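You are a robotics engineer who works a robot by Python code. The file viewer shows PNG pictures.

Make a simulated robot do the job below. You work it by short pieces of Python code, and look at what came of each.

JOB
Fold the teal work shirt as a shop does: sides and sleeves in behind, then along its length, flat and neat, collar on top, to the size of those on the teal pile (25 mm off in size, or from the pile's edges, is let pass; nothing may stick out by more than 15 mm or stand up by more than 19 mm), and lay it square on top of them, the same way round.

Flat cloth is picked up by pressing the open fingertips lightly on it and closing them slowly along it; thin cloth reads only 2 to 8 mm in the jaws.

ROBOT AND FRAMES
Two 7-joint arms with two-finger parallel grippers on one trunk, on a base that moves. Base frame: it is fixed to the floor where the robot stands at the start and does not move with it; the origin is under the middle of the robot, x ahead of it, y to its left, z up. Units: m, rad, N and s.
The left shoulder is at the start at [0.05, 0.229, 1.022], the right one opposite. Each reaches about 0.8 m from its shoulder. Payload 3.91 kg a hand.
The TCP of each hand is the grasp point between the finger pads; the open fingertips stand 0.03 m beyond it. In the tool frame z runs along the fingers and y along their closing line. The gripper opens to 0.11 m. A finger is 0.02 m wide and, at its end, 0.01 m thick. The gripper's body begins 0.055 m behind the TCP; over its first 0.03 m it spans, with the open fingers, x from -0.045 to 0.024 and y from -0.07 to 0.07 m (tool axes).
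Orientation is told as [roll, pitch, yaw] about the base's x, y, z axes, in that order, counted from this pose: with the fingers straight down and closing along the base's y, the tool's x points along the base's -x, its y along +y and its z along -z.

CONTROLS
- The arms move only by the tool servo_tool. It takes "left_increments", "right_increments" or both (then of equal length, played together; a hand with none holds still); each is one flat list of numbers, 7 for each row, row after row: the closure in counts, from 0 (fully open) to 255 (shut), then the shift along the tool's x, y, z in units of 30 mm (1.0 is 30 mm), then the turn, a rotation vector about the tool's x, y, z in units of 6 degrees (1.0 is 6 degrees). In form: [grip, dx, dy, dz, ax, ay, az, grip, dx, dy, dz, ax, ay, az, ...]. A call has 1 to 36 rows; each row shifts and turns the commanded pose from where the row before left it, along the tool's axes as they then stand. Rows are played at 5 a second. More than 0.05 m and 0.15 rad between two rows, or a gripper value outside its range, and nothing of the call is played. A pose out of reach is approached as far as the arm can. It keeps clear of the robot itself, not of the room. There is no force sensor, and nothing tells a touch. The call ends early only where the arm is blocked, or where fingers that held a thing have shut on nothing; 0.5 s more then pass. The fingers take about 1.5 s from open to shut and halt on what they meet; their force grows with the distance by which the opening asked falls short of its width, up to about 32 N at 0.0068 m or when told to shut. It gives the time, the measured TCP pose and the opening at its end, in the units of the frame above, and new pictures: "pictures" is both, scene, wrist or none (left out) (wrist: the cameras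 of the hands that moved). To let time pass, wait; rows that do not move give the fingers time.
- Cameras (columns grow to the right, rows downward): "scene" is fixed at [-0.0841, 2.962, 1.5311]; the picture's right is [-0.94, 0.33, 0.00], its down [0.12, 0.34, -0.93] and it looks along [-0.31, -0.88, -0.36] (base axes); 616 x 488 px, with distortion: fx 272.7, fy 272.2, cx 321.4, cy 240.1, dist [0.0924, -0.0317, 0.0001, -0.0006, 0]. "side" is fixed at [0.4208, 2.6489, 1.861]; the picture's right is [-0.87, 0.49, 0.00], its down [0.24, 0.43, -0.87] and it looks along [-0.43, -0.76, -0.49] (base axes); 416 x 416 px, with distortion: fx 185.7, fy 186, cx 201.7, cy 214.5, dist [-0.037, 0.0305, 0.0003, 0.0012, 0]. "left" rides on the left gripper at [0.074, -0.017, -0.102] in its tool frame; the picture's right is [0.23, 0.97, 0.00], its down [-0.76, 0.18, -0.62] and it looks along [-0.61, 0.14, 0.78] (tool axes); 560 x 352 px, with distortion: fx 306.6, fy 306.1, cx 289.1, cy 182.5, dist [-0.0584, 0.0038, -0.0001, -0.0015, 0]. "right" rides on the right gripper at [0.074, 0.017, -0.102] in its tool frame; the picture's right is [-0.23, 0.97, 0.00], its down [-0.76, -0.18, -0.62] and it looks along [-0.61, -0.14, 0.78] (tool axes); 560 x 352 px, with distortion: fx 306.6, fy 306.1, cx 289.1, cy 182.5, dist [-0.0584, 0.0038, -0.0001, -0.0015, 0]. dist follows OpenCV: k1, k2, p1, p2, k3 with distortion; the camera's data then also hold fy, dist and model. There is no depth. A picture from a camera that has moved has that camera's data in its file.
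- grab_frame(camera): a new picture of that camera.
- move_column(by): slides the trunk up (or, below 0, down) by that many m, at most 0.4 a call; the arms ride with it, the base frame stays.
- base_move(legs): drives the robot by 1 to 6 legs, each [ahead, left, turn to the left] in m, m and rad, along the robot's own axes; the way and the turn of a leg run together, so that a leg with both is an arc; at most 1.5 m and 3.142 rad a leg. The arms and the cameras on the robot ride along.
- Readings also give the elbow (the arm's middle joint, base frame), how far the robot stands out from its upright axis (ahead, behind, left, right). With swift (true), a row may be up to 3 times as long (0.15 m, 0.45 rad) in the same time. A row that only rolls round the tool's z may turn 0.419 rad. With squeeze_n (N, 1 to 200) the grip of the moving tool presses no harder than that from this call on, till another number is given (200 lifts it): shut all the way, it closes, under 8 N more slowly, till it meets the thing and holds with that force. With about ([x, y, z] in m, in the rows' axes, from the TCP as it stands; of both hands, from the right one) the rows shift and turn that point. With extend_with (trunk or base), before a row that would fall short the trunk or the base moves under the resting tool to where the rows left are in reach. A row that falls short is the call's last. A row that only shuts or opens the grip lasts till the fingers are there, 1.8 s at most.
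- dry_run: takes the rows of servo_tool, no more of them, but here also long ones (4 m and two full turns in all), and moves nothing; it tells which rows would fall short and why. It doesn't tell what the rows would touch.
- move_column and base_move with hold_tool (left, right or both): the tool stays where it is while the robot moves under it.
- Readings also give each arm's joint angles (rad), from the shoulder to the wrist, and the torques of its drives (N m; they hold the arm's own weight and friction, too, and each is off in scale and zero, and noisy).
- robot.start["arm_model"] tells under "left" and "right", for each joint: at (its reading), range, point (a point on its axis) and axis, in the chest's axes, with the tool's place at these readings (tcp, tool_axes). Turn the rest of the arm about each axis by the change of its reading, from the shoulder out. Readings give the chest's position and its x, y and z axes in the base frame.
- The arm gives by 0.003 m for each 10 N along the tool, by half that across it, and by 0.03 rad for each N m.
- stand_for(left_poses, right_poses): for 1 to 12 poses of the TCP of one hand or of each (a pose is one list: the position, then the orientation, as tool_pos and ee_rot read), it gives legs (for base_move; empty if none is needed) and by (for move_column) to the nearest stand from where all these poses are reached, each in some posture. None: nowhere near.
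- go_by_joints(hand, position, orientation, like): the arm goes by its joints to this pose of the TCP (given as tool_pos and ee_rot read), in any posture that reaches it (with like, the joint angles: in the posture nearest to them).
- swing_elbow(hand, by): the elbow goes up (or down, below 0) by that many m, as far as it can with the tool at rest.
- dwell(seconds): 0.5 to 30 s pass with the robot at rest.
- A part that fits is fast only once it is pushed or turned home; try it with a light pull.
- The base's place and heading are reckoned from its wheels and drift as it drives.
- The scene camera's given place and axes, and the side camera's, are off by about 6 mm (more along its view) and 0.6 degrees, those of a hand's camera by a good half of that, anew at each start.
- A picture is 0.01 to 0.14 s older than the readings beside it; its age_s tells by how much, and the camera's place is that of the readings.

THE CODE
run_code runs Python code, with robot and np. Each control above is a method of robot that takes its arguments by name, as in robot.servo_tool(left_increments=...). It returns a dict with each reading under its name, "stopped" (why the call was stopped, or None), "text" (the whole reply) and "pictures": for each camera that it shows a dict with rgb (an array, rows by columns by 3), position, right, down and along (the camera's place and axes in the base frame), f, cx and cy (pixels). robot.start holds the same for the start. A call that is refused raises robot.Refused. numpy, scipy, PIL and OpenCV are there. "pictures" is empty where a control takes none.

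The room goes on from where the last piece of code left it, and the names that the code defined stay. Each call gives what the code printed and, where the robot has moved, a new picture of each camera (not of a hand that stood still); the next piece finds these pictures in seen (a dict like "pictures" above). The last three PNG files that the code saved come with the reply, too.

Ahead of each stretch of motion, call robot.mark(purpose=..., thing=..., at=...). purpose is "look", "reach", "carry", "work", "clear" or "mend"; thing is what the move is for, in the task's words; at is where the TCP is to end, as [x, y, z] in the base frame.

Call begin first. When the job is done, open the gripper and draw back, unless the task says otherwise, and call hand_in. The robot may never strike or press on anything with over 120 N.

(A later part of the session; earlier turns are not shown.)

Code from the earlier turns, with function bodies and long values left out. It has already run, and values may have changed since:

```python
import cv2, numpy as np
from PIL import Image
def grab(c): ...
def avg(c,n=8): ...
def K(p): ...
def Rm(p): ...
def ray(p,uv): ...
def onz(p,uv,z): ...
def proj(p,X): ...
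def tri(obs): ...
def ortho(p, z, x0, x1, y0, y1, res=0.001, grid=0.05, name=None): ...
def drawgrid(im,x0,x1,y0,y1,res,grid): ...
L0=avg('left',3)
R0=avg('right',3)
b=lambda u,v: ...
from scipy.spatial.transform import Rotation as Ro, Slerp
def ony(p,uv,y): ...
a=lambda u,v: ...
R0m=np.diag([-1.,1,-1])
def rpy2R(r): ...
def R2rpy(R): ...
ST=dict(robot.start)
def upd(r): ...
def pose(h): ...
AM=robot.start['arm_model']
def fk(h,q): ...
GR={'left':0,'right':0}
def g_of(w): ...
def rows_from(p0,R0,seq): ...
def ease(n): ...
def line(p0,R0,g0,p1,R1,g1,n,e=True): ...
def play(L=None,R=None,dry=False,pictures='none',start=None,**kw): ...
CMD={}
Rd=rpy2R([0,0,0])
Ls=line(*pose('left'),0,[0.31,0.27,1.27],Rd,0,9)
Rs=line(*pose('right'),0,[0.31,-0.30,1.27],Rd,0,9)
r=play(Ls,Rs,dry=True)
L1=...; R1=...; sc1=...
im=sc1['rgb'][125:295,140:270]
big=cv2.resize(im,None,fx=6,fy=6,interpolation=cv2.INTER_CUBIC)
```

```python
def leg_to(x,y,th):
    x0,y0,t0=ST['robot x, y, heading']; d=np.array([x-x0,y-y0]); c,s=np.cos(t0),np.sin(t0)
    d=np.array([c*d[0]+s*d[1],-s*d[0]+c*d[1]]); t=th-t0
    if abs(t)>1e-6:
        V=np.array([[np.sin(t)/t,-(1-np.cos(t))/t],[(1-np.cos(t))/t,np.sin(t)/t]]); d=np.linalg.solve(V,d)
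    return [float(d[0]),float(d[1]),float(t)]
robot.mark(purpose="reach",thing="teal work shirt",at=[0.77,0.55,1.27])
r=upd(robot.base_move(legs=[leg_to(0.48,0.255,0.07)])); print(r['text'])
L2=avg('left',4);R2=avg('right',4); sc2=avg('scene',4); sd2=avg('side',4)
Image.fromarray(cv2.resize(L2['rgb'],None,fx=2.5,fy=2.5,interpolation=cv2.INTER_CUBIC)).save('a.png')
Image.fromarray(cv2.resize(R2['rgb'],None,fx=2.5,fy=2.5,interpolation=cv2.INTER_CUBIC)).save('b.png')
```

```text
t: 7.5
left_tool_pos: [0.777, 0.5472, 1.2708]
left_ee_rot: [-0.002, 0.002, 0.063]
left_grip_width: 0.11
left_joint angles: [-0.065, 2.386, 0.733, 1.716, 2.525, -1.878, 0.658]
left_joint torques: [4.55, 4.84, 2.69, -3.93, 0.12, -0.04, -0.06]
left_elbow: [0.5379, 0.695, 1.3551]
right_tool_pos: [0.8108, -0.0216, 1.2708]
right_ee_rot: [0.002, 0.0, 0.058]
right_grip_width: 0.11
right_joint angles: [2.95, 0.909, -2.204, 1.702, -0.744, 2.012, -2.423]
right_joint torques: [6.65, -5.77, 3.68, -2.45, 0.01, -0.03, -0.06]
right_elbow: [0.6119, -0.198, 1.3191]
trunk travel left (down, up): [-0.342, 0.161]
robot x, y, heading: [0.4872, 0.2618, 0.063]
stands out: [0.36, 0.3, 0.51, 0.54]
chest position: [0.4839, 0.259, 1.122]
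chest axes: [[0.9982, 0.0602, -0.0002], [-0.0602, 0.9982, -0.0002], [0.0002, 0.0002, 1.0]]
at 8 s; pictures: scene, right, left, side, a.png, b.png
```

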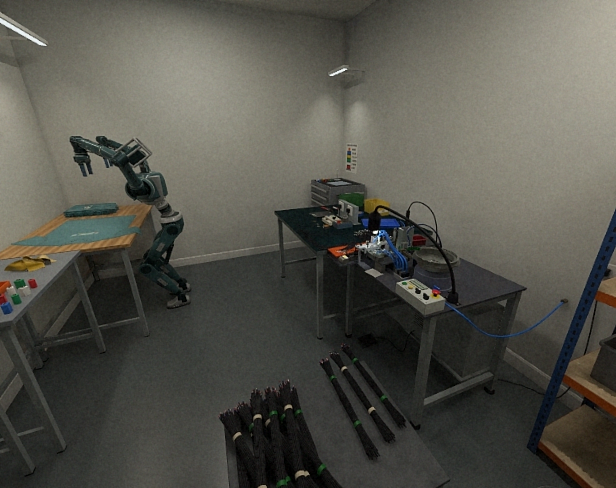

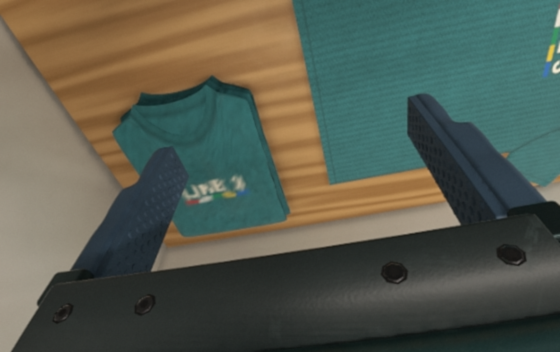

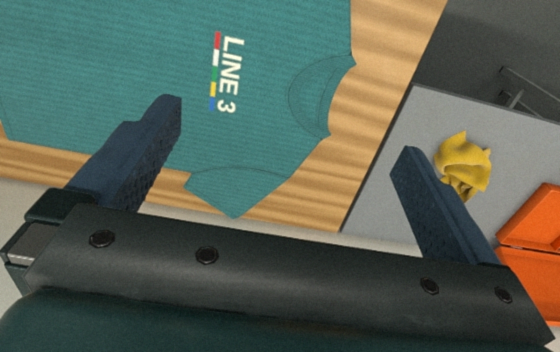

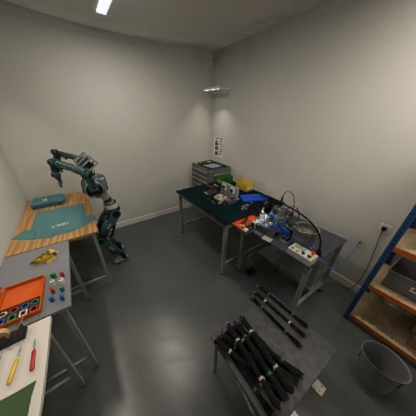

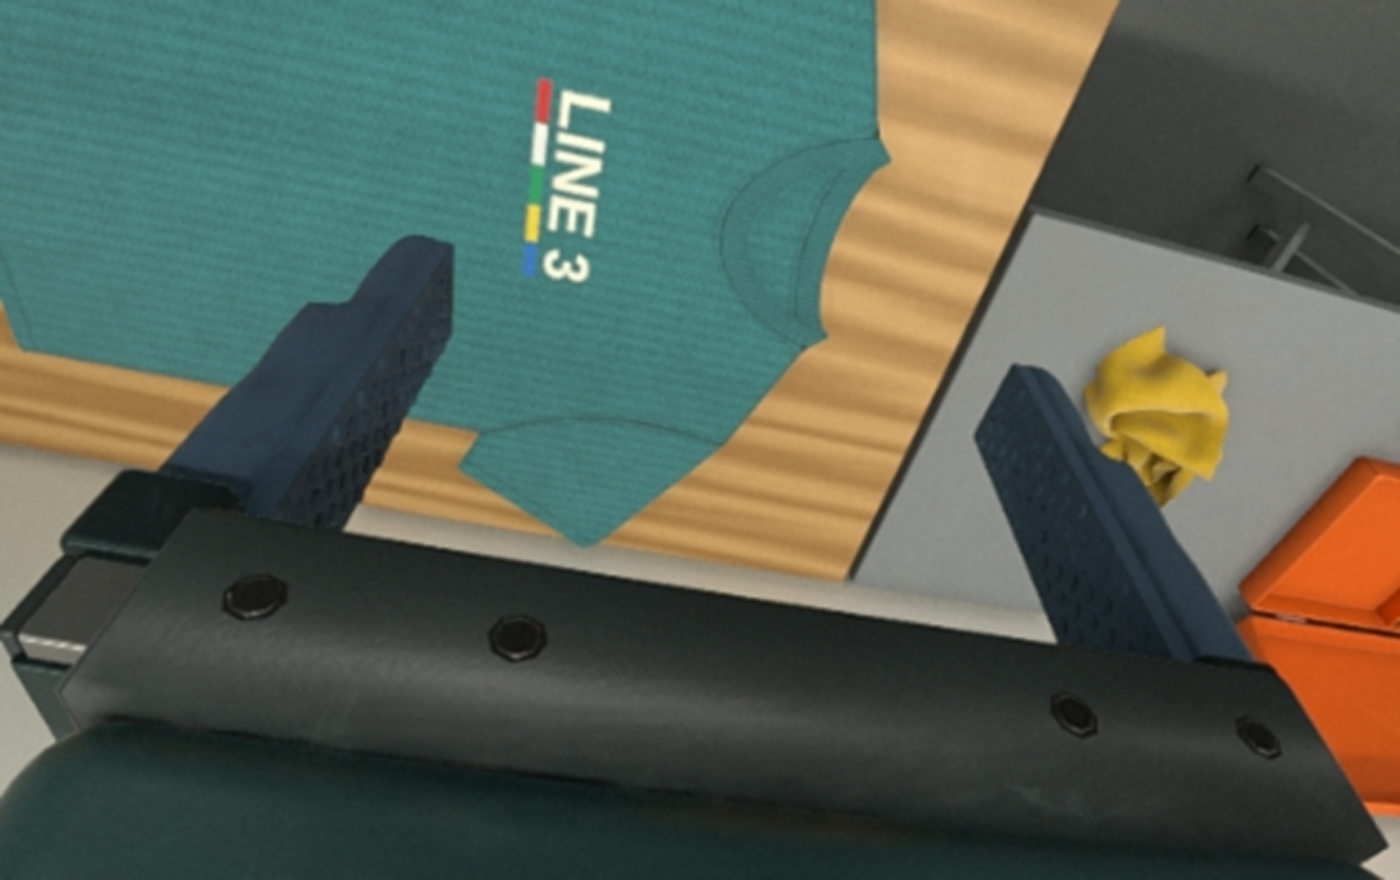

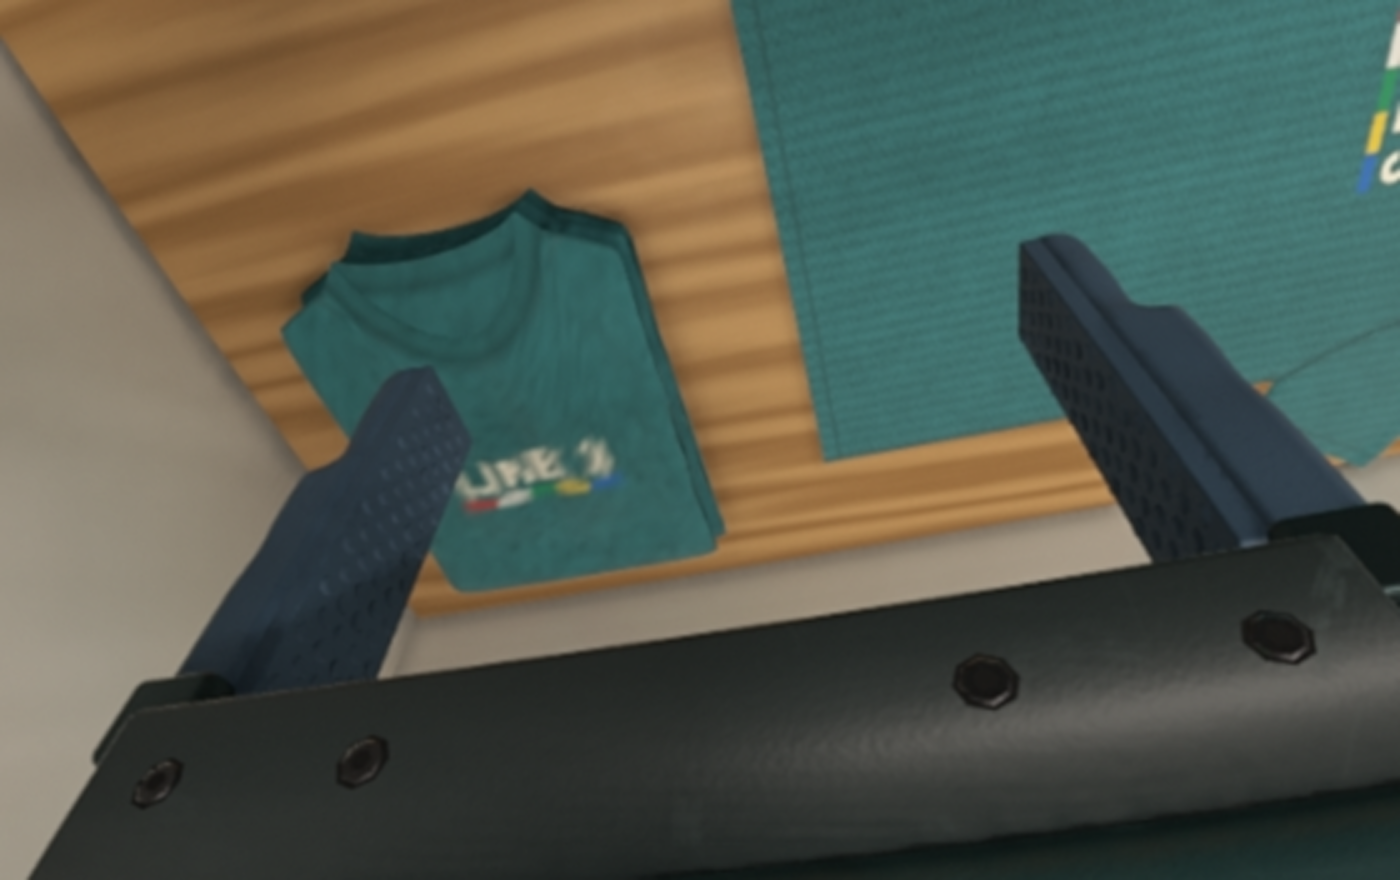

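```python
c=lambda u,v:((u+.5)/2.5-.5,(v+.5)/2.5-.5)
print('hem far',tri([(L2,c(20,349)),(R2,c(825,461))]))
print('armpit far',tri([(L2,c(478,432)),(R2,c(1272,382))]))
print('sleeve tip',tri([(L2,c(585,547)),(R2,c(1357,466))]))
print('bar blue end',tri([(L2,c(529,277)),(R2,c(1363,192))]))
print('bar yellow/blue',tri([(L2,c(531,241)),(R2,c(1373,153))]))
print('bar green/yellow',tri([(L2,c(534,204)),(R2,c(1382,112))]))
A=ortho(L2,0.787,0.7,1.42,-0.6,0.85,res=0.00105,grid=0.05,name='a.png')
B=ortho(R2,0.787,0.7,1.42,-0.6,0.85,res=0.00105,grid=0.05,name='b.png')
B=ortho(R2,0.84,0.85,1.35,-0.55,-0.05,res=0.0005,grid=0.05,name='c.png')
```

```text
hem far (array([1.2096, 0.0088, 0.794 ]), [array([-0.2,  0.9]), array([-0.2, -0.8])])
armpit far (array([1.1849, 0.4257, 0.795 ]), [array([-0.3,  1.5]), array([-0.3, -1.6])])
sleeve tip (array([1.3132, 0.5507, 0.7891]), [array([-0.3,  1.4]), array([-0.3, -1.4])])
bar blue end (array([1.0081, 0.4511, 0.8002]), [array([-0.2,  1.1]), array([-0.1, -1.2])])
bar yellow/blue (array([0.9766, 0.4484, 0.8015]), [array([-0.2,  1.2]), array([-0. , -1.3])])
bar green/yellow (array([0.9463, 0.4463, 0.801 ]), [array([-0.2,  1.1]), array([-0. , -1.3])])
at 8 s; pictures: a.png, b.png, c.png
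```

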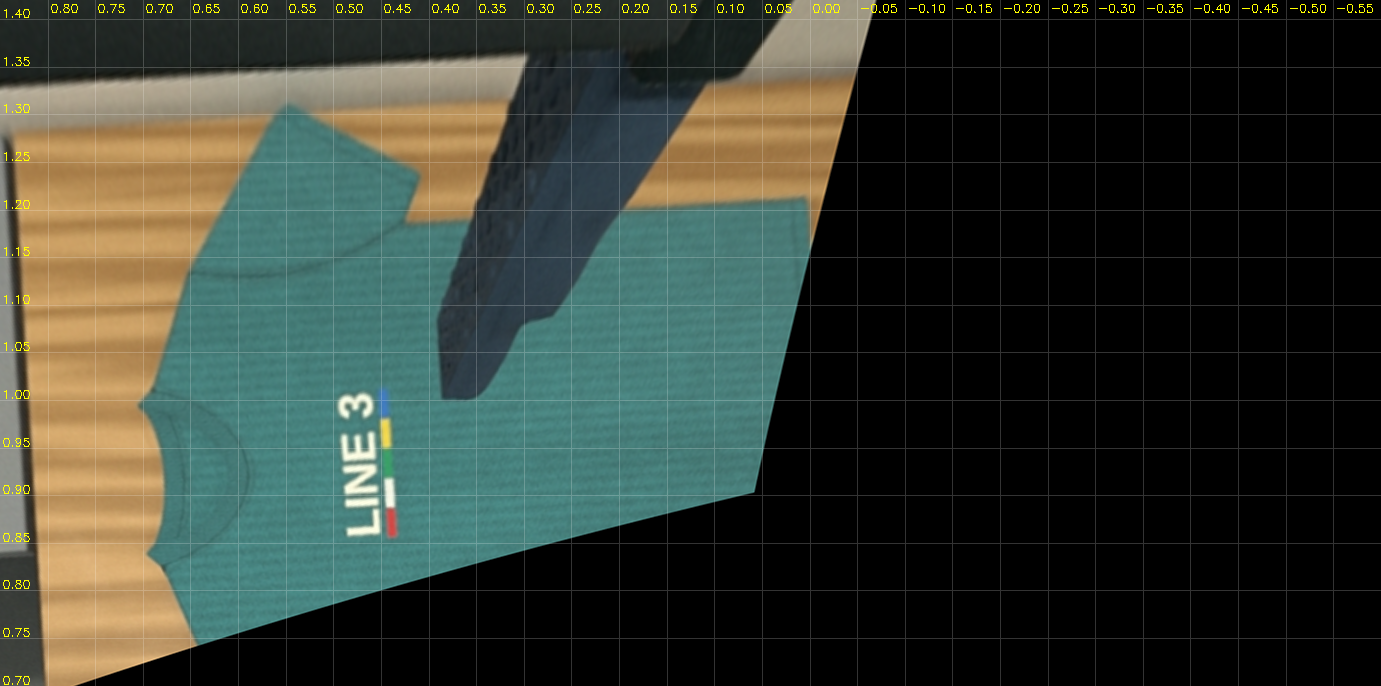

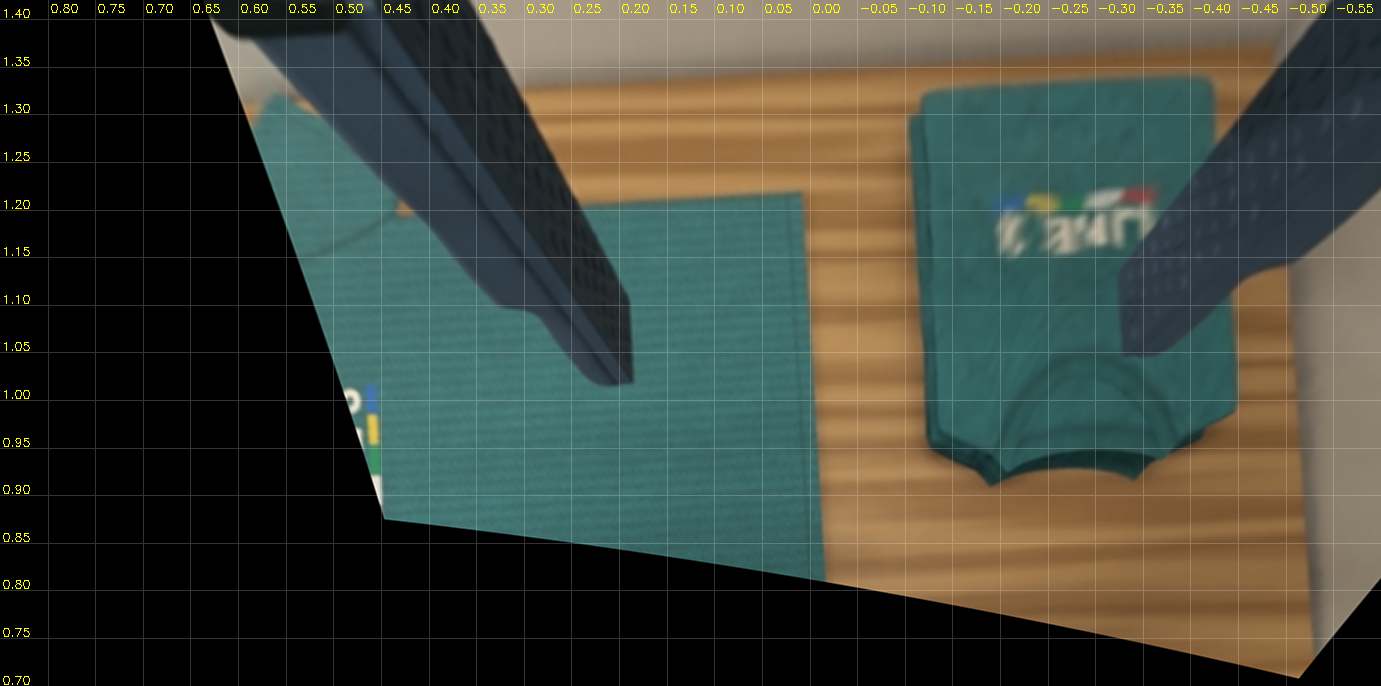

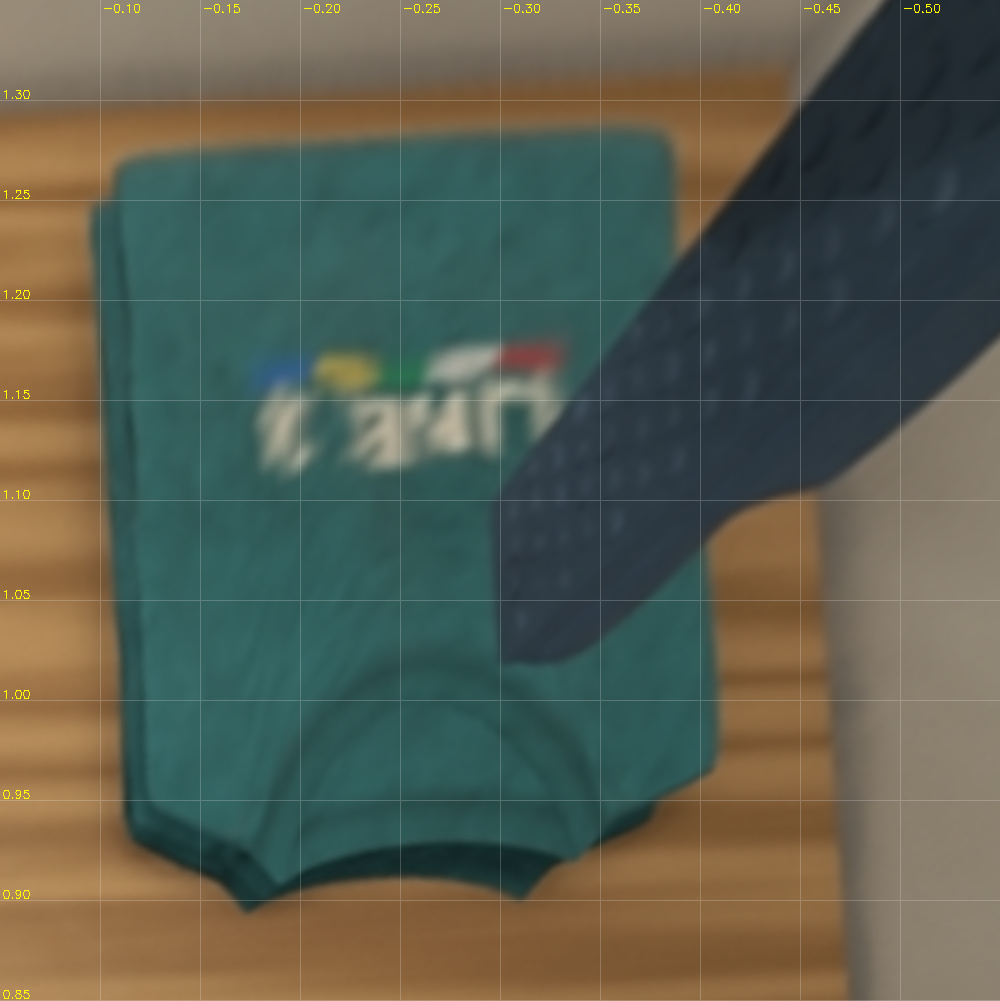

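```python
from scipy.optimize import least_squares
print('near sleeve tip',tri([(L0,(335.7,155)),(L1,(359.5,145))]))
zt=0.795
pts={'collar tip near':c(890,160),'collar tip far':c(827,336),'hem far':c(20,349),'armpit far':c(478,432),'tip far':c(585,547),'cuff far':c(459,467),'shoulder far':c(725,444),'bar red':c(546,79),'bar blue':c(529,277)}
for k,v in pts.items(): print(k,onz(L2,[v],zt)[0])
for k,v in {'hem far':c(825,461),'hem edge':c(731,0),'armpit':c(1272,382)}.items(): print('R',k,onz(R2,[v],zt)[0])
for k,v in {'hem near':(318,236)}.items(): print('R0',k,onz(R0,[v],zt)[0])
print('L0 armpit',onz(L0,[(251,215)],zt)[0],'L1',onz(L1,[(305,182.5),(387.5,244)],zt))
def chest(base,zc):
    return np.array([base[0],base[1],zc]),Ro.from_euler('z',base[2]).as_matrix()
def ik(h,p,R,ch,q0,wq=0.02,wm=0.02):
    lo,hi=np.array(AM[h]['range']).T
    pc=ch[1].T@(np.array(p)-ch[0]); Rc=ch[1].T@R
    def f(q):
        a,B,_=fk(h,q)
        m=np.maximum(0,0.45-np.minimum(q-lo,hi-q))
        return np.r_[(a-pc)*30,Ro.from_matrix(B@Rc.T).as_rotvec()*10,wq*(q-q0),m*wm*10]
    s=least_squares(f,np.clip(q0,lo+1e-3,hi-1e-3),bounds=(lo,hi),max_nfev=60)
    a,B,pts=fk(h,s.x)
    return s.x,np.linalg.norm(a-pc)+0.2*np.linalg.norm(Ro.from_matrix(B@Rc.T).as_rotvec()),(pts@ch[1].T+ch[0])
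def margin(h,q):
    lo,hi=np.array(AM[h]['range']).T; return np.minimum(q-lo,hi-q)
for h in('left','right'):
    for q in ([0,0,0,1.57,0,0,0],[0,0,0,1.57,0,1.57,0],[0.5,0.8,0,1.57,0,1.57,0],[0.5,0.8,-0.5,1.57,0,1.57,0]):
        p,R,pp=fk(h,q); print(h,q,p,R2rpy(R),pp[3])
```

```text
near sleeve tip (array([0.5535, 0.4917, 0.7739]), [array([0.1, 0.3]), array([-0.1, -0.2])])
collar tip near [0.8368 0.6936 0.795 ]
collar tip far [0.9898 0.703  0.795 ]
hem far [1.206  0.0108 0.795 ]
armpit far [1.18  0.426 0.795]
tip far [1.3016 0.5503 0.795 ]
cuff far [1.2287 0.4121 0.795 ]
shoulder far [1.1267 0.6529 0.795 ]
bar red [0.8543 0.4401 0.795 ]
bar blue [1.0084 0.4504 0.795 ]
R hem far [1.2113 0.0089 0.795 ]
R hem edge [ 0.8087 -0.0155  0.795 ]
R armpit [1.1896 0.4276 0.795 ]
R0 hem near [ 0.7204 -0.0293  0.795 ]
L0 armpit [0.6776 0.3913 0.795 ] L1 [[0.6722 0.3942 0.795 ]
 [0.8365 0.6861 0.795 ]]
left [0, 0, 0, 1.57, 0, 0, 0] [ 0.5599  0.229  -0.3303] [-0.0345 -1.57    0.0344] [ 0.0699  0.229  -0.31  ]
left [0, 0, 0, 1.57, 0, 1.57, 0] [ 0.3701  0.2291 -0.1402] [-3.1415 -0.0016  3.1415] [ 0.0699  0.229  -0.31  ]
left [0.5, 0.8, 0, 1.57, 0, 1.57, 0] [0.3778 0.3296 0.0678] [ 2.3422  0.4989 -3.1404] [ 0.1711  0.4514 -0.18  ]
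left [0.5, 0.8, -0.5, 1.57, 0, 1.57, 0] [ 0.3962  0.2227 -0.0476] [2.2344 0.1182 2.7996] [ 0.1722  0.4447 -0.1872]
right [0, 0, 0, 1.57, 0, 0, 0] [ 0.56   -0.229  -0.3303] [-0.2009 -1.5701  0.2011] [ 0.07  -0.229 -0.31 ]
right [0, 0, 0, 1.57, 0, 1.57, 0] [ 0.3703 -0.229  -0.1402] [-3.1414 -0.0014 -3.1415] [ 0.07  -0.229 -0.31 ]
right [0.5, 0.8, 0, 1.57, 0, 1.57, 0] [ 0.3779 -0.3296  0.0678] [-2.342   0.4989  3.1405] [ 0.1711 -0.4514 -0.1799]
right [0.5, 0.8, -0.5, 1.57, 0, 1.57, 0] [ 0.3963 -0.2226 -0.0477] [-2.2342  0.1182 -2.7996] [ 0.1723 -0.4447 -0.1872]
at 8 s; pictures: none, as the robot has not moved
```

```python
TH=0.062; O=np.array([0.962,-0.005]); ev=np.array([np.cos(TH),np.sin(TH)]); eu=np.array([-np.sin(TH),np.cos(TH)])
ZT=0.792
def W(u,v,z): return np.r_[O+u*eu+v*ev,z]
def Rt(yaw,tilt=0,th=None,roll=0):
    th=TH if th is None else th
    return (Ro.from_euler('z',th)*Ro.from_euler('y',-np.radians(tilt))*Ro.from_euler('x',np.radians(roll))*Ro.from_euler('z',np.radians(yaw))).as_matrix()@R0m
def tcp(tip,R): return np.array(tip)-0.03*R[:,2]
def curch(dz=0):
    A=np.array(ST['chest axes']); return np.array(ST['chest position'])+[0,0,dz],A.T
def keys(h,yaw,d=0.08):
    u=0.642 if h=='left' else 0.022
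    ks=[(-0.141,0.1,0),(-0.141,0,0),(0.0,0.15,0),(0.09,0.25,0),(-0.05,0.11,20),(-0.141-d,0.015,38),(-0.141-d-0.02,0.07,35),(0.0,0.12,10),(0.141-d,0,0),(-0.02-d,0.17,0),(-0.10-d,0.25,0),(0.0-d,0.13,-15),(0.141-d,0.015,-38)]
    return [(tcp(W(u,v,ZT+hh),Rt(yaw,t)),Rt(yaw,t)) for v,hh,t in ks]
rng=np.random.default_rng(0)
import time
t0=time.time()
res={}
for dz in (0.0,0.08):
 ch=curch(dz)
 for h in('left','right'):
  for yaw in(90,-90):
    ks=keys(h,yaw); out=[]
    for q0 in ([0.3,0.9,-0.3,1.9,-1.2,-1.0,0],[0.3,0.9,-0.3,1.9,1.5,1.0,0],[0.3,0.9,0.3,1.9,1.2,-1.0,0],[0.3,0.9,0.3,1.9,-1.5,1.0,0]):
        best=None
        for q7 in(-2,0,2):
            q=np.array(q0,float);q[6]=q7
            q,e,_=ik(h,*ks[0],ch,q)
            if e<2e-3 and (best is None or margin(h,q).min()>margin(h,best).min()): best=q
        if best is None: continue
        q=best;Q=[];E=[]
        for k in ks:
            q,e,pp=ik(h,*k,ch,q);Q.append(q);E.append(e)
        Q=np.array(Q); m=np.array([margin(h,q) for q in Q]).min(0)
        print(dz,h,yaw,'err %.3f'%max(E),'m',np.round(m,2),'q0',np.round(Q[1],2),'step %.2f'%np.abs(np.diff(Q,axis=0)).max())
print(time.time()-t0)
```

```text
0.0 left 90 err 0.080 m [0.23 0.11 0.43 0.   0.54 0.06 1.  ] q0 [-0.72  2.12  0.07  2.19 -1.63  0.76 -0.7 ] step 1.93
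0.0 left 90 err 0.080 m [0.23 0.11 0.43 0.   0.74 0.06 0.56] q0 [-0.72  2.12  0.06  2.19  1.51 -0.76  2.44] step 1.90
0.0 left 90 err 0.080 m [0.23 0.11 0.43 0.   0.74 0.06 0.57] q0 [-0.73  2.04  0.12  2.19  1.48 -0.83  2.43] step 1.90
0.0 left 90 err 0.080 m [0.23 0.11 0.43 0.   0.54 0.06 1.  ] q0 [-0.73  2.05  0.11  2.19 -1.66  0.83 -0.71] step 1.93
0.0 left -90 err 0.080 m [0.23 0.11 0.43 0.   0.54 0.06 0.56] q0 [-0.72  2.12  0.06  2.19 -1.63  0.76  2.44] step 1.93
0.0 left -90 err 0.080 m [0.23 0.11 0.43 0.   0.74 0.06 1.03] q0 [-0.72  2.12  0.06  2.19  1.51 -0.76 -0.7 ] step 1.90
0.0 left -90 err 0.080 m [0.23 0.11 0.43 0.   0.74 0.06 1.03] q0 [-0.73  2.04  0.12  2.19  1.48 -0.84 -0.71] step 1.90
0.0 left -90 err 0.080 m [0.23 0.11 0.43 0.   0.54 0.06 0.57] q0 [-0.73  2.05  0.11  2.19 -1.66  0.83  2.44] step 1.93
0.0 right 90 err 0.145 m [0.   0.   1.62 0.   0.45 0.45 1.75] q0 [-0.96  2.26  0.37  2.27  1.42 -0.8  -0.36] step 2.49
0.0 right 90 err 0.145 m [0.   0.   1.62 0.   0.45 0.45 1.75] q0 [-0.96  2.27  0.37  2.27  1.42 -0.8  -0.36] step 2.49
0.0 right 90 err 0.145 m [0.   0.   1.62 0.   0.45 0.45 1.75] q0 [-0.96  2.27  0.37  2.27  1.42 -0.8  -0.36] step 2.49
0.0 right 90 err 0.138 m [0.18 0.02 0.43 0.   0.2  0.06 0.23] q0 [-0.97  2.24  0.39  2.27 -1.72  0.82  2.78] step 2.18
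0.0 right -90 err 0.139 m [0.4  0.53 0.   0.   0.73 0.06 0.  ] q0 [ 0.99  1.24 -1.35  2.27  1.21 -1.44  2.6 ] step 1.74
0.0 right -90 err 0.139 m [0.1  0.02 0.43 0.   0.73 0.06 0.23] q0 [-0.97  2.24  0.39  2.27  1.42 -0.82  2.78] step 2.00
0.0 right -90 err 0.139 m [0.1  0.02 0.43 0.   0.73 0.06 0.23] q0 [-0.97  2.24  0.39  2.27  1.42 -0.82  2.78] step 2.00
0.0 right -90 err 0.138 m [0.19 0.02 0.43 0.   0.2  0.06 0.99] q0 [-0.96  2.27  0.37  2.27 -1.72  0.79 -0.36] step 2.21
0.08 left 90 err 0.047 m [1.14 0.42 0.   0.   0.88 0.21 0.  ] q0 [ 0.03  1.16 -0.47  2.05  1.   -1.41  2.21] step 1.66
0.08 left 90 err 0.047 m [0.05 0.12 0.78 0.   0.72 0.19 0.37] q0 [-1.11  2.2   0.18  2.05  1.31 -0.57  2.63] step 1.96
0.08 left 90 err 0.047 m [1.14 0.42 0.   0.   0.88 0.21 0.  ] q0 [ 0.03  1.16 -0.47  2.05  1.   -1.41  2.2 ] step 1.66
0.08 left 90 err 0.048 m [1.14 0.26 0.   0.   0.   0.21 1.3 ] q0 [ 0.03  1.16 -0.47  2.05 -2.14  1.41 -0.94] step 1.66
0.08 left -90 err 0.047 m [0.05 0.12 0.78 0.   0.38 0.19 0.37] q0 [-1.11  2.2   0.19  2.05 -1.83  0.57  2.63] step 1.97
0.08 left -90 err 0.179 m [0.   0.   1.68 0.   0.38 0.68 1.56] q0 [-1.1   2.22  0.17  2.05  1.31 -0.55 -0.5 ] step 2.43
0.08 left -90 err 0.047 m [1.14 0.65 0.44 0.   1.06 0.19 1.31] q0 [ 0.03  1.16 -0.47  2.05  1.   -1.41 -0.94] step 1.80
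0.08 left -90 err 0.048 m [1.14 0.26 0.   0.   0.   0.21 0.56] q0 [ 0.03  1.16 -0.47  2.05 -2.14  1.41  2.21] step 1.66
0.08 right 90 err 0.193 m [0.   0.   1.74 0.   0.43 0.61 1.72] q0 [-1.15  2.57  0.2   2.13  1.18 -0.44 -0.03] step 2.07
0.08 right 90 err 0.193 m [0.   0.   1.74 0.   0.43 0.61 1.72] q0 [-1.15  2.57  0.2   2.13  1.18 -0.44 -0.03] step 2.07
0.08 right 90 err 0.061 m [0.78 0.52 0.42 0.   0.75 0.2  1.42] q0 [ 0.62  1.13 -1.17  2.12  0.99 -1.36 -0.6 ] step 1.76
0.08 right 90 err 0.061 m [0.23 0.24 0.44 0.   0.05 0.2  0.35] q0 [ 0.6   1.13 -1.15  2.12 -2.15  1.37  2.54] step 1.85
0.08 right -90 err 0.061 m [0.05 0.52 0.44 0.   0.75 0.2  0.35] q0 [ 0.6   1.13 -1.16  2.12  0.99 -1.37  2.54] step 1.98
0.08 right -90 err 0.061 m [0.   0.02 0.44 0.   0.74 0.2  0.  ] q0 [-1.15  2.53  0.22  2.12  1.26 -0.46  3.  ] step 1.98
0.08 right -90 err 0.061 m [0.05 0.52 0.44 0.   0.75 0.2  0.35] q0 [ 0.6   1.13 -1.15  2.12  0.99 -1.37  2.54] step 1.98
0.08 right -90 err 0.061 m [0.23 0.24 0.44 0.   0.05 0.2  1.01] q0 [ 0.62  1.13 -1.17  2.12 -2.15  1.36 -0.6 ] step 2.46
15.39934515953064
at 8 s; pictures: none, as the robot has not moved
```

```python
def seqk(h,yaw,ks,off=(0,0,0)):
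    u=0.642 if h=='left' else 0.022
    return [(tcp(W(u,v,ZT+hh),Rt(yaw,t))-np.array(off),Rt(yaw,t),150) for v,hh,t in ks]
def dry(L=None,R=None,start=None):
    a={}
    for h,s in(('left',L),('right',R)):
        if s is not None:
            p0,R0=(start[h] if start and h in start else pose(h)); a[h+'_increments']=rows_from(p0,R0,s)
    try: return robot.dry_run(**a)['text']
    except Exception as e: return 'REF '+str(e)
for d,tl in((0.06,28),):
  k1=[(-0.141,0.1,0),(-0.141,0,0),(0.0,0.15,5),(0.09,0.25,10),(-0.05,0.11,20),(-0.141-d,0.015,tl),(-0.141-d-0.02,0.07,tl)]
  for off in([0,0,0],[0,0,0.06],[0,0,0.12],[-0.08,0,0],[-0.14,0,0]):
    for yl,yr in((-90,90),(90,-90)):
        print(d,tl,off,yl,yr,'::',dry(seqk('left',yl,k1,off),seqk('right',yr,k1,off)))
```

```text
0.06 28 [0, 0, 0] -90 90 :: left hand would fall short: row 6, 7 (row 6: joint 4 at its end (1 is at the shoulder); short by 0.069 m and 0.052 rad; the last pose is in reach with the trunk moved by 0.15 m; with extend_with the robot looks for a place from which the rows are in reach)
right hand would fall short: row 1, 2, 3, 4, 5, 6, 7 (row 1: joint 6, 7 at its end (1 is at the shoulder); short by 0.133 m and 0.611 rad; the last pose is in reach with the trunk moved by 0.15 m; with extend_with the robot looks for a place from which the rows are in reach)
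0.06 28 [0, 0, 0] 90 -90 :: left hand would fall short: row 6, 7 (row 6: joint 4 at its end (1 is at the shoulder); short by 0.069 m and 0.052 rad; the last pose is in reach with the trunk moved by 0.15 m; with extend_with the robot looks for a place from which the rows are in reach)
right hand would fall short: row 6, 7 (row 6: joint 4 at its end (1 is at the shoulder); short by 0.112 m and 0.087 rad; the last pose is in reach with the trunk moved by 0.15 m; with extend_with the robot looks for a place from which the rows are in reach)
0.06 28 [0, 0, 0.06] -90 90 :: left hand would fall short: row 7 (row 7: joint 4 at its end (1 is at the shoulder); short by 0.042 m and 0.0 rad; the last pose is in reach with the trunk moved by 0.05 m; with extend_with the robot looks for a place from which the rows are in reach)
right hand would fall short: row 1, 2, 3, 4, 5, 6, 7 (row 1: joint 7 at its end (1 is at the shoulder); short by 0.169 m and 0.646 rad; the last pose is in reach with the trunk moved by 0.1 m; with extend_with the robot looks for a place from which the rows are in reach)
0.06 28 [0, 0, 0.06] 90 -90 :: left hand would fall short: row 7 (row 7: joint 4 at its end (1 is at the shoulder); short by 0.042 m and 0.0 rad; the last pose is in reach with the trunk moved by 0.05 m; with extend_with the robot looks for a place from which the rows are in reach)
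right hand would fall short: row 6, 7 (row 6: joint 4 at its end (1 is at the shoulder); short by 0.066 m and 0.052 rad; the last pose is in reach with the trunk moved by 0.1 m; with extend_with the robot looks for a place from which the rows are in reach)
0.06 28 [0, 0, 0.12] -90 90 :: left hand would fall short: row 2 (row 2: joint 1 at its end (1 is at the shoulder); short by 0.019 m and 0.0 rad; another posture of the arm reaches the last pose; with extend_with the robot looks for a place from which the rows are in reach)
right hand would fall short: row 1, 2, 3, 4, 5, 6, 7 (row 1: joint 7 at its end (1 is at the shoulder); short by 0.2 m and 0.681 rad; the last pose is in reach with the trunk moved by 0.05 m; with extend_with the robot looks for a place from which the rows are in reach)
0.06 28 [0, 0, 0.12] 90 -90 :: left hand would fall short: row 2, 6 (row 2: joint 1 at its end (1 is at the shoulder); short by 0.019 m and 0.0 rad; another posture of the arm reaches the last pose; with extend_with the robot looks for a place from which the rows are in reach)
right hand would fall short: row 6, 7 (row 6: joint 5 at its end (1 is at the shoulder); short by 0.064 m and 0.052 rad; the last pose is in reach with the trunk moved by 0.05 m; with extend_with the robot looks for a place from which the rows are in reach)
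0.06 28 [-0.08, 0, 0] -90 90 :: left hand would fall short: row 7 (row 7: joint 4 at its end (1 is at the shoulder); short by 0.025 m and 0.0 rad; the last pose is in reach with the trunk moved by 0.05 m; with extend_with the robot looks for a place from which the rows are in reach)
right hand would fall short: row 1, 2, 3, 4, 5, 6, 7 (row 1: joint 6, 7 at its end (1 is at the shoulder); short by 0.16 m and 0.698 rad; the last pose is in reach with the trunk moved by 0.1 m; with extend_with the robot looks for a place from which the rows are in reach)
0.06 28 [-0.08, 0, 0] 90 -90 :: left hand would fall short: row 7 (row 7: joint 4 at its end (1 is at the shoulder); short by 0.025 m and 0.0 rad; the last pose is in reach with the trunk moved by 0.05 m; with extend_with the robot looks for a place from which the rows are in reach)
right hand would fall short: row 7 (row 7: joint 4 at its end (1 is at the shoulder); short by 0.058 m and 0.0 rad; the last pose is in reach with the trunk moved by 0.1 m; with extend_with the robot looks for a place from which the rows are in reach)
0.06 28 [-0.14, 0, 0] -90 90 :: left hand would fall short: row 4, 5 (row 4: joint 1, 2 at its end (1 is at the shoulder); short by 0.1 m and 0.052 rad; another posture of the arm reaches the last pose; with extend_with the robot looks for a place from which the rows are in reach)
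right hand would fall short: row 1, 2, 3, 4, 5, 6, 7 (row 1: joint 6, 7 at its end (1 is at the shoulder); short by 0.185 m and 0.768 rad; another posture of the arm reaches the last pose; with extend_with the robot looks for a place from which the rows are in reach)
0.06 28 [-0.14, 0, 0] 90 -90 :: left hand would fall short: row 4, 5 (row 4: joint 1, 2 at its end (1 is at the shoulder); short by 0.1 m and 0.052 rad; another posture of the arm reaches the last pose; with extend_with the robot looks for a place from which the rows are in reach)
right hand would fall short: row 4 (row 4: joint 4 at its end (1 is at the shoulder); short by 0.012 m and 0.0 rad; another posture of the arm reaches the last pose; with extend_with the robot looks for a place from which the rows are in reach)
at 8 s; pictures: scene, side
```

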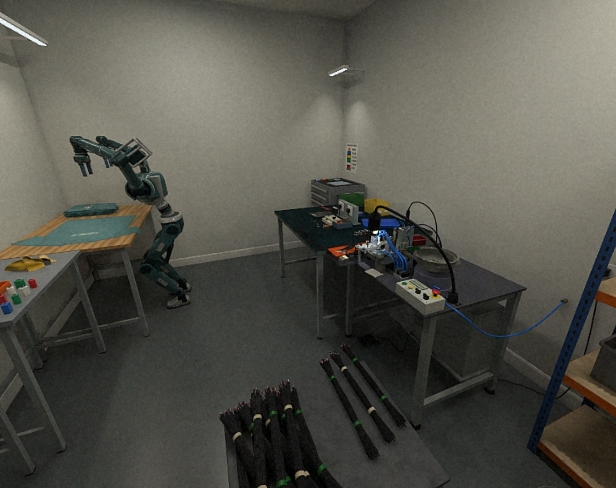

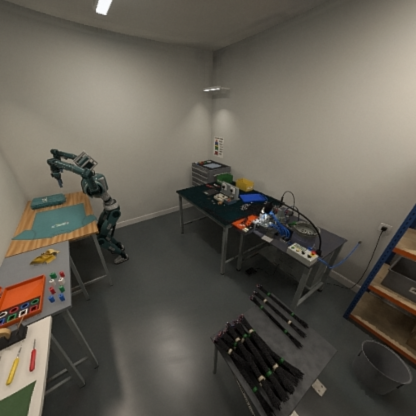

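```python
ch=curch()
YAW={'left':-90,'right':90}; UU={'left':0.642,'right':0.022}
kk=[(0.141,0.09,0),(0.141,0,0),(0.118,0,0),(0.0,0.15,0),(-0.11,0.25,-10),(0.0,0.11,-10),(0.125,0.01,-10),(0.14,0.07,-5),(-0.141,0.08,0),(-0.141,0.0,0),(0.0,0.15,5),(0.10,0.25,10),(-0.02,0.1,15),(-0.12,0.012,22)]
LIKE={}
for h in('left','right'):
    q=np.array([0.9,0.9,-0.8,1.0,0.8,-1.2,-0.9])
    for i,(v,hh,t) in enumerate(kk):
        R=Rt(YAW[h],t); q,e,pp=ik(h,tcp(W(UU[h],v,ZT+hh),R),R,ch,q)
        if i==0: LIKE[h]=q.copy()
        print(h,(v,hh,t),'e %.3f'%e,np.round(q,2),'elbow',np.round(pp[3],2),'m %.2f'%margin(h,q).min())
for h in('left','right'):
    q0=np.array(ST[h+'_joint angles'])
    for t in np.linspace(0,1,9):
        p,R,pp=fk(h,q0+(LIKE[h]-q0)*t); print(h,np.round(ch[1]@p+ch[0],2),np.round(ch[1]@pp[3]+ch[0],2))
```

```text
left (0.141, 0.09, 0) e 0.000 [ 1.47  0.66 -1.42  0.92  1.45 -1.59 -1.32] elbow [0.76 0.68 1.1 ] m 0.42
left (0.141, 0, 0) e 0.000 [ 1.32  0.62 -1.44  0.83  1.43 -1.42 -1.36] elbow [0.77 0.67 1.06] m 0.59
left (0.118, 0, 0) e 0.000 [ 1.31  0.72 -1.45  1.01  1.43 -1.42 -1.27] elbow [0.75 0.69 1.06] m 0.59
left (0.0, 0.15, 0) e 0.000 [ 1.83  1.12 -1.78  1.72  1.69 -1.58 -0.98] elbow [0.65 0.77 1.16] m 0.43
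left (-0.11, 0.25, -10) e 0.000 [ 2.47  1.2  -2.2   1.91  2.04 -1.83 -0.91] elbow [0.59 0.78 1.22] m 0.18
left (0.0, 0.11, -10) e 0.000 [ 1.94  0.96 -2.12  1.55  1.88 -1.5  -1.08] elbow [0.69 0.75 1.18] m 0.45
left (0.125, 0.01, -10) e 0.000 [ 1.52  0.47 -2.03  0.6   1.97 -1.45 -1.5 ] elbow [0.8  0.63 1.1 ] m 0.53
left (0.14, 0.07, -5) e 0.000 [ 1.66  0.54 -2.03  0.74  1.94 -1.44 -1.43] elbow [0.79 0.65 1.14] m 0.54
left (-0.141, 0.08, 0) e 0.000 [ 1.8   1.52 -1.92  2.26  1.5  -1.47 -0.82] elbow [0.54 0.8  1.12] m 0.25
left (-0.141, 0.0, 0) e 0.000 [ 1.63  1.45 -2.05  2.19  1.33 -1.23 -0.78] elbow [0.56 0.8  1.12] m 0.32
left (0.0, 0.15, 5) e 0.000 [ 1.88  1.17 -1.83  1.8   1.64 -1.5  -0.95] elbow [0.64 0.78 1.16] m 0.51
left (0.1, 0.25, 10) e 0.000 [ 2.02  0.88 -1.84  1.32  1.75 -1.56 -1.15] elbow [0.7  0.73 1.21] m 0.45
left (-0.02, 0.1, 15) e 0.000 [ 1.87  1.32 -1.96  2.03  1.41 -1.25 -0.83] elbow [0.59 0.79 1.14] m 0.48
left (-0.12, 0.012, 22) e 0.000 [ 1.63  1.63 -2.12  2.37  0.88 -1.   -0.62] elbow [0.5  0.8  1.11] m 0.14
right (0.141, 0.09, 0) e 0.000 [ 1.48  0.56 -1.45  1.    1.47 -1.59 -1.14] elbow [ 0.83 -0.1   1.1 ] m 0.42
right (0.141, 0, 0) e 0.000 [ 1.34  0.52 -1.48  0.92  1.43 -1.42 -1.17] elbow [ 0.83 -0.09  1.06] m 0.58
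right (0.118, 0, 0) e 0.000 [ 1.32  0.61 -1.49  1.09  1.42 -1.42 -1.09] elbow [ 0.81 -0.11  1.06] m 0.58
right (0.0, 0.15, 0) e 0.000 [ 1.78  0.97 -1.72  1.78  1.69 -1.57 -0.77] elbow [ 0.75 -0.2   1.16] m 0.44
right (-0.11, 0.25, -10) e 0.000 [ 2.43  1.01 -2.16  1.98  2.16 -1.68 -0.73] elbow [ 0.69 -0.21  1.25] m 0.32
right (0.0, 0.11, -10) e 0.000 [ 1.94  0.81 -2.12  1.61  1.94 -1.43 -0.9 ] elbow [ 0.77 -0.17  1.19] m 0.45
right (0.125, 0.01, -10) e 0.000 [ 1.56  0.39 -2.06  0.72  1.99 -1.41 -1.31] elbow [ 0.85 -0.05  1.11] m 0.51
right (0.14, 0.07, -5) e 0.000 [ 1.69  0.44 -2.05  0.84  1.97 -1.41 -1.25] elbow [ 0.84 -0.07  1.15] m 0.52
right (-0.141, 0.08, 0) e 0.000 [ 1.88  1.26 -2.03  2.34  1.52 -1.39 -0.51] elbow [ 0.67 -0.25  1.15] m 0.17
right (-0.141, 0.0, 0) e 0.000 [ 1.67  1.2  -2.12  2.27  1.3  -1.2  -0.46] elbow [ 0.69 -0.24  1.12] m 0.25
right (0.0, 0.15, 5) e 0.000 [ 1.91  1.   -1.87  1.86  1.68 -1.45 -0.73] elbow [ 0.74 -0.21  1.18] m 0.56
right (0.1, 0.25, 10) e 0.000 [ 1.99  0.75 -1.79  1.39  1.75 -1.55 -0.96] elbow [ 0.78 -0.15  1.22] m 0.45
right (-0.02, 0.1, 15) e 0.000 [ 1.81  1.13 -1.91  2.1   1.37 -1.27 -0.56] elbow [ 0.71 -0.23  1.15] m 0.41
right (-0.12, 0.012, 22) e 0.000 [ 1.55  1.34 -2.09  2.46  0.75 -1.13 -0.23] elbow [ 0.65 -0.26  1.11] m 0.05
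left [0.78 0.55 1.27] [0.54 0.69 1.36]
left [0.79 0.66 1.27] [0.5  0.74 1.31]
left [0.79 0.75 1.22] [0.48 0.77 1.24]
left [0.81 0.81 1.14] [0.49 0.8  1.18]
left [0.85 0.82 1.05] [0.53 0.8  1.12]
left [0.9  0.79 0.97] [0.58 0.79 1.08]
left [0.96 0.74 0.92] [0.65 0.77 1.06]
left [1.01 0.69 0.9 ] [0.71 0.73 1.07]
left [1.06 0.64 0.91] [0.76 0.68 1.1 ]
right [ 0.81 -0.02  1.27] [ 0.61 -0.2   1.32]
right [0.86 0.09 1.28] [ 0.65 -0.19  1.32]
right [0.92 0.17 1.34] [ 0.69 -0.17  1.31]
right [1.   0.19 1.39] [ 0.72 -0.16  1.29]
right [1.11 0.16 1.4 ] [ 0.76 -0.15  1.26]
right [1.2  0.1  1.33] [ 0.78 -0.14  1.23]
right [1.24 0.04 1.19] [ 0.81 -0.12  1.19]
right [1.2  0.02 1.03] [ 0.82 -0.11  1.15]
right [1.1  0.03 0.91] [ 0.83 -0.1   1.1 ]
at 8 s; pictures: none, as the robot has not moved
```

```python
for h in('left','right'):
    R=Rt(YAW[h],0); p=tcp(W(UU[h],0.141,ZT+0.09),R)
    robot.mark(purpose="reach",thing="teal work shirt, far fold line",at=[float(x) for x in tcp(W(UU[h],0.141,ZT),R)])
    try:
        r=upd(robot.go_by_joints(hand=h,position=[float(x) for x in p],orientation=[float(x) for x in R2rpy(R)],like=[float(x) for x in LIKE[h]]))
        print(h,r['stopped'],r[h+'_tool_pos'],p,r[h+'_ee_rot'],r[h+'_joint angles'],r[h+'_elbow'],r['chest position'],r['t'])
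    except robot.Refused as e: print(h,'refused',e)
L3=avg('left',4);R3=avg('right',4)
Image.fromarray(cv2.resize(L3['rgb'],None,fx=2,fy=2,interpolation=cv2.INTER_CUBIC)).save('a.png')
Image.fromarray(cv2.resize(R3['rgb'],None,fx=2,fy=2,interpolation=cv2.INTER_CUBIC)).save('b.png')
```

```text
left None [1.0635, 0.6455, 0.9118] [1.063  0.6445 0.912 ] [0.002, 0.002, -1.508] [1.47, 0.663, -1.422, 0.916, 1.452, -1.588, -1.321] [0.7648, 0.681, 1.099] [0.484, 0.259, 1.1218] 11.6
right None [1.1013, 0.0259, 0.9122] [1.1014 0.0257 0.912 ] [0.0, 0.0, 1.634] [1.463, 0.564, -1.415, 1.005, 1.442, -1.604, -1.14] [0.828, -0.099, 1.0949] [0.4843, 0.2591, 1.121] 18.0
at 18 s; pictures: scene, right, left, side, a.png, b.png
```

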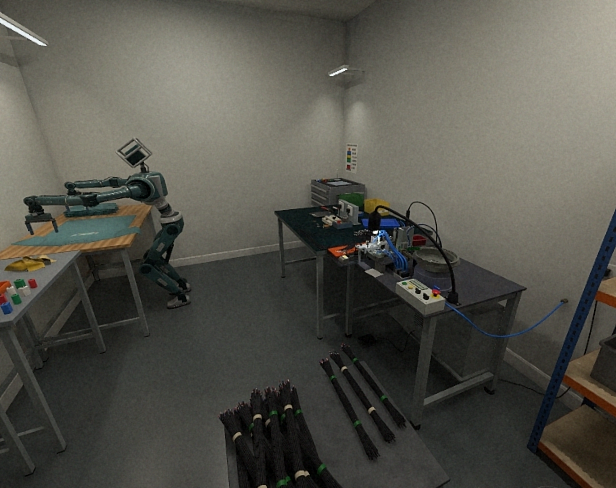

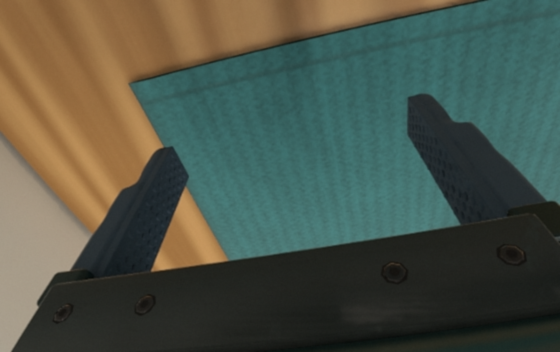

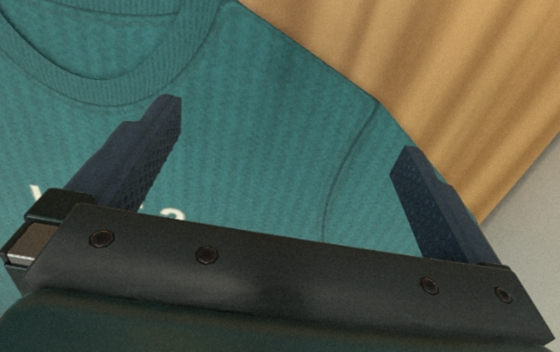

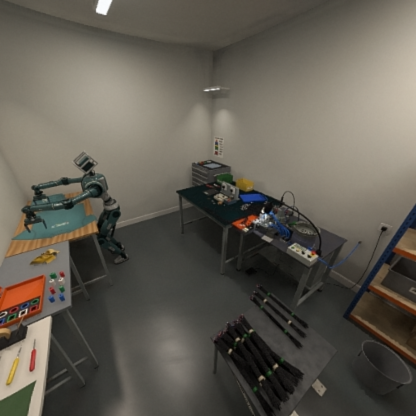

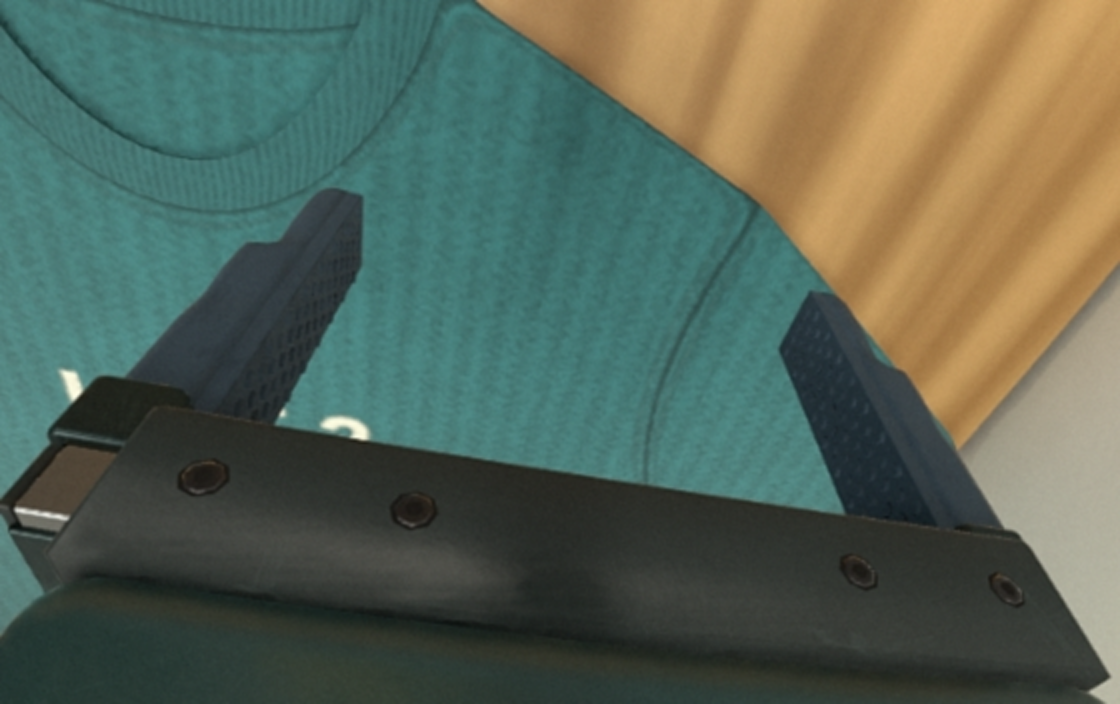

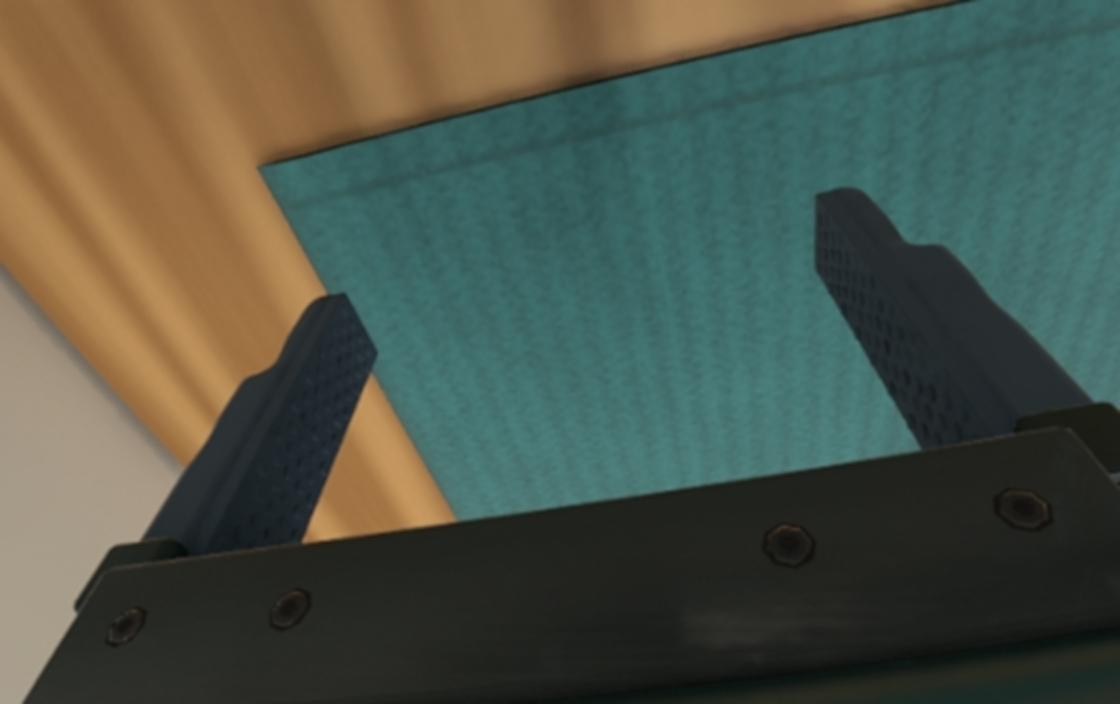

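```python
d2=lambda u,v:((u+.5)/2-.5,(v+.5)/2-.5)
def UV(P):
    P=np.atleast_2d(P); return np.c_[(P[:,:2]-O)@eu,(P[:,:2]-O)@ev,P[:,2]]
X,e=tri([(R2,c(825,461)),(R3,d2(258,167))]);print('hem far R2R3',X,UV(X),e)
X,e=tri([(L2,c(20,349)),(R3,d2(258,167))]);print('hem far L2R3',X,UV(X),e)
X,e=tri([(L2,c(725,444)),(L3,d2(759,202))]);print('shoulder',X,UV(X),e)
X,e=tri([(L2,c(610,99)),(L3,d2(62,371))]);print('L top',X,UV(X),e)
def orthoUV(p,z,u0,u1,v0,v1,res=0.001,grid=0.05,name=None):
    vs=np.arange(v1,v0,-res); us=np.arange(u1,u0,-res)
    Vg,Ug=np.meshgrid(vs,us,indexing='ij')
    XY=O+Ug.reshape(-1,1)*eu+Vg.reshape(-1,1)*ev
    uv=proj(p,np.c_[XY,np.full(len(XY),z)]).astype(np.float32)
    im=cv2.remap(p['rgb'],uv[:,0].reshape(Ug.shape),uv[:,1].reshape(Ug.shape),cv2.INTER_CUBIC)
    if grid: im=drawgrid(im,v0,v1,u0,u1,res,grid)
    if name: Image.fromarray(im).save(name)
    return im
A=orthoUV(L3,0.793,0.45,0.75,-0.05,0.35,res=0.0005,grid=0.02);B=orthoUV(L2,0.793,0.45,0.75,-0.05,0.35,res=0.0005,grid=0.02)
Image.fromarray(np.hstack([A,B])).save('a.png')
A=orthoUV(R3,0.793,-0.08,0.22,-0.05,0.35,res=0.0005,grid=0.02);B=orthoUV(R2,0.793,-0.08,0.22,-0.05,0.35,res=0.0005,grid=0.02)
Image.fromarray(np.hstack([A,B])).save('b.png')
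# fingertip check
for h,p in(('left',L3),('right',R3)):
    P0,Rr=pose(h)
    print(h,[np.round(proj(p,P0+Rr@np.array([x,y,0.03]))[0]*2,0) for y in(-0.055,0.055) for x in(0.01,-0.01)])
```

```text
hem far R2R3 [1.2213 0.0109 0.7866] [[-0.0002  0.2598  0.7866]] [array([0.8, 0.9]), array([ 2. , -3.3])]
hem far L2R3 [1.2131 0.009  0.7947] [[-0.0016  0.2515  0.7947]] [array([0.1, 2.4]), array([ 6.4, -3.9])]
shoulder [1.1277 0.6503 0.8002] [[0.6438 0.206  0.8002]] [array([-1.2,  1.4]), array([-3.6, -4.7])]
L top [0.8569 0.4832 0.7985] [[ 0.4938 -0.0746  0.7985]] [array([-2. ,  1.2]), array([-3.1, -3.6])]
left [array([353., 184.]), array([352., 260.]), array([803., 280.]), array([770., 343.])]
right [array([357., 283.]), array([390., 346.]), array([808., 188.]), array([808., 264.])]
at 18 s; pictures: a.png, b.png
```

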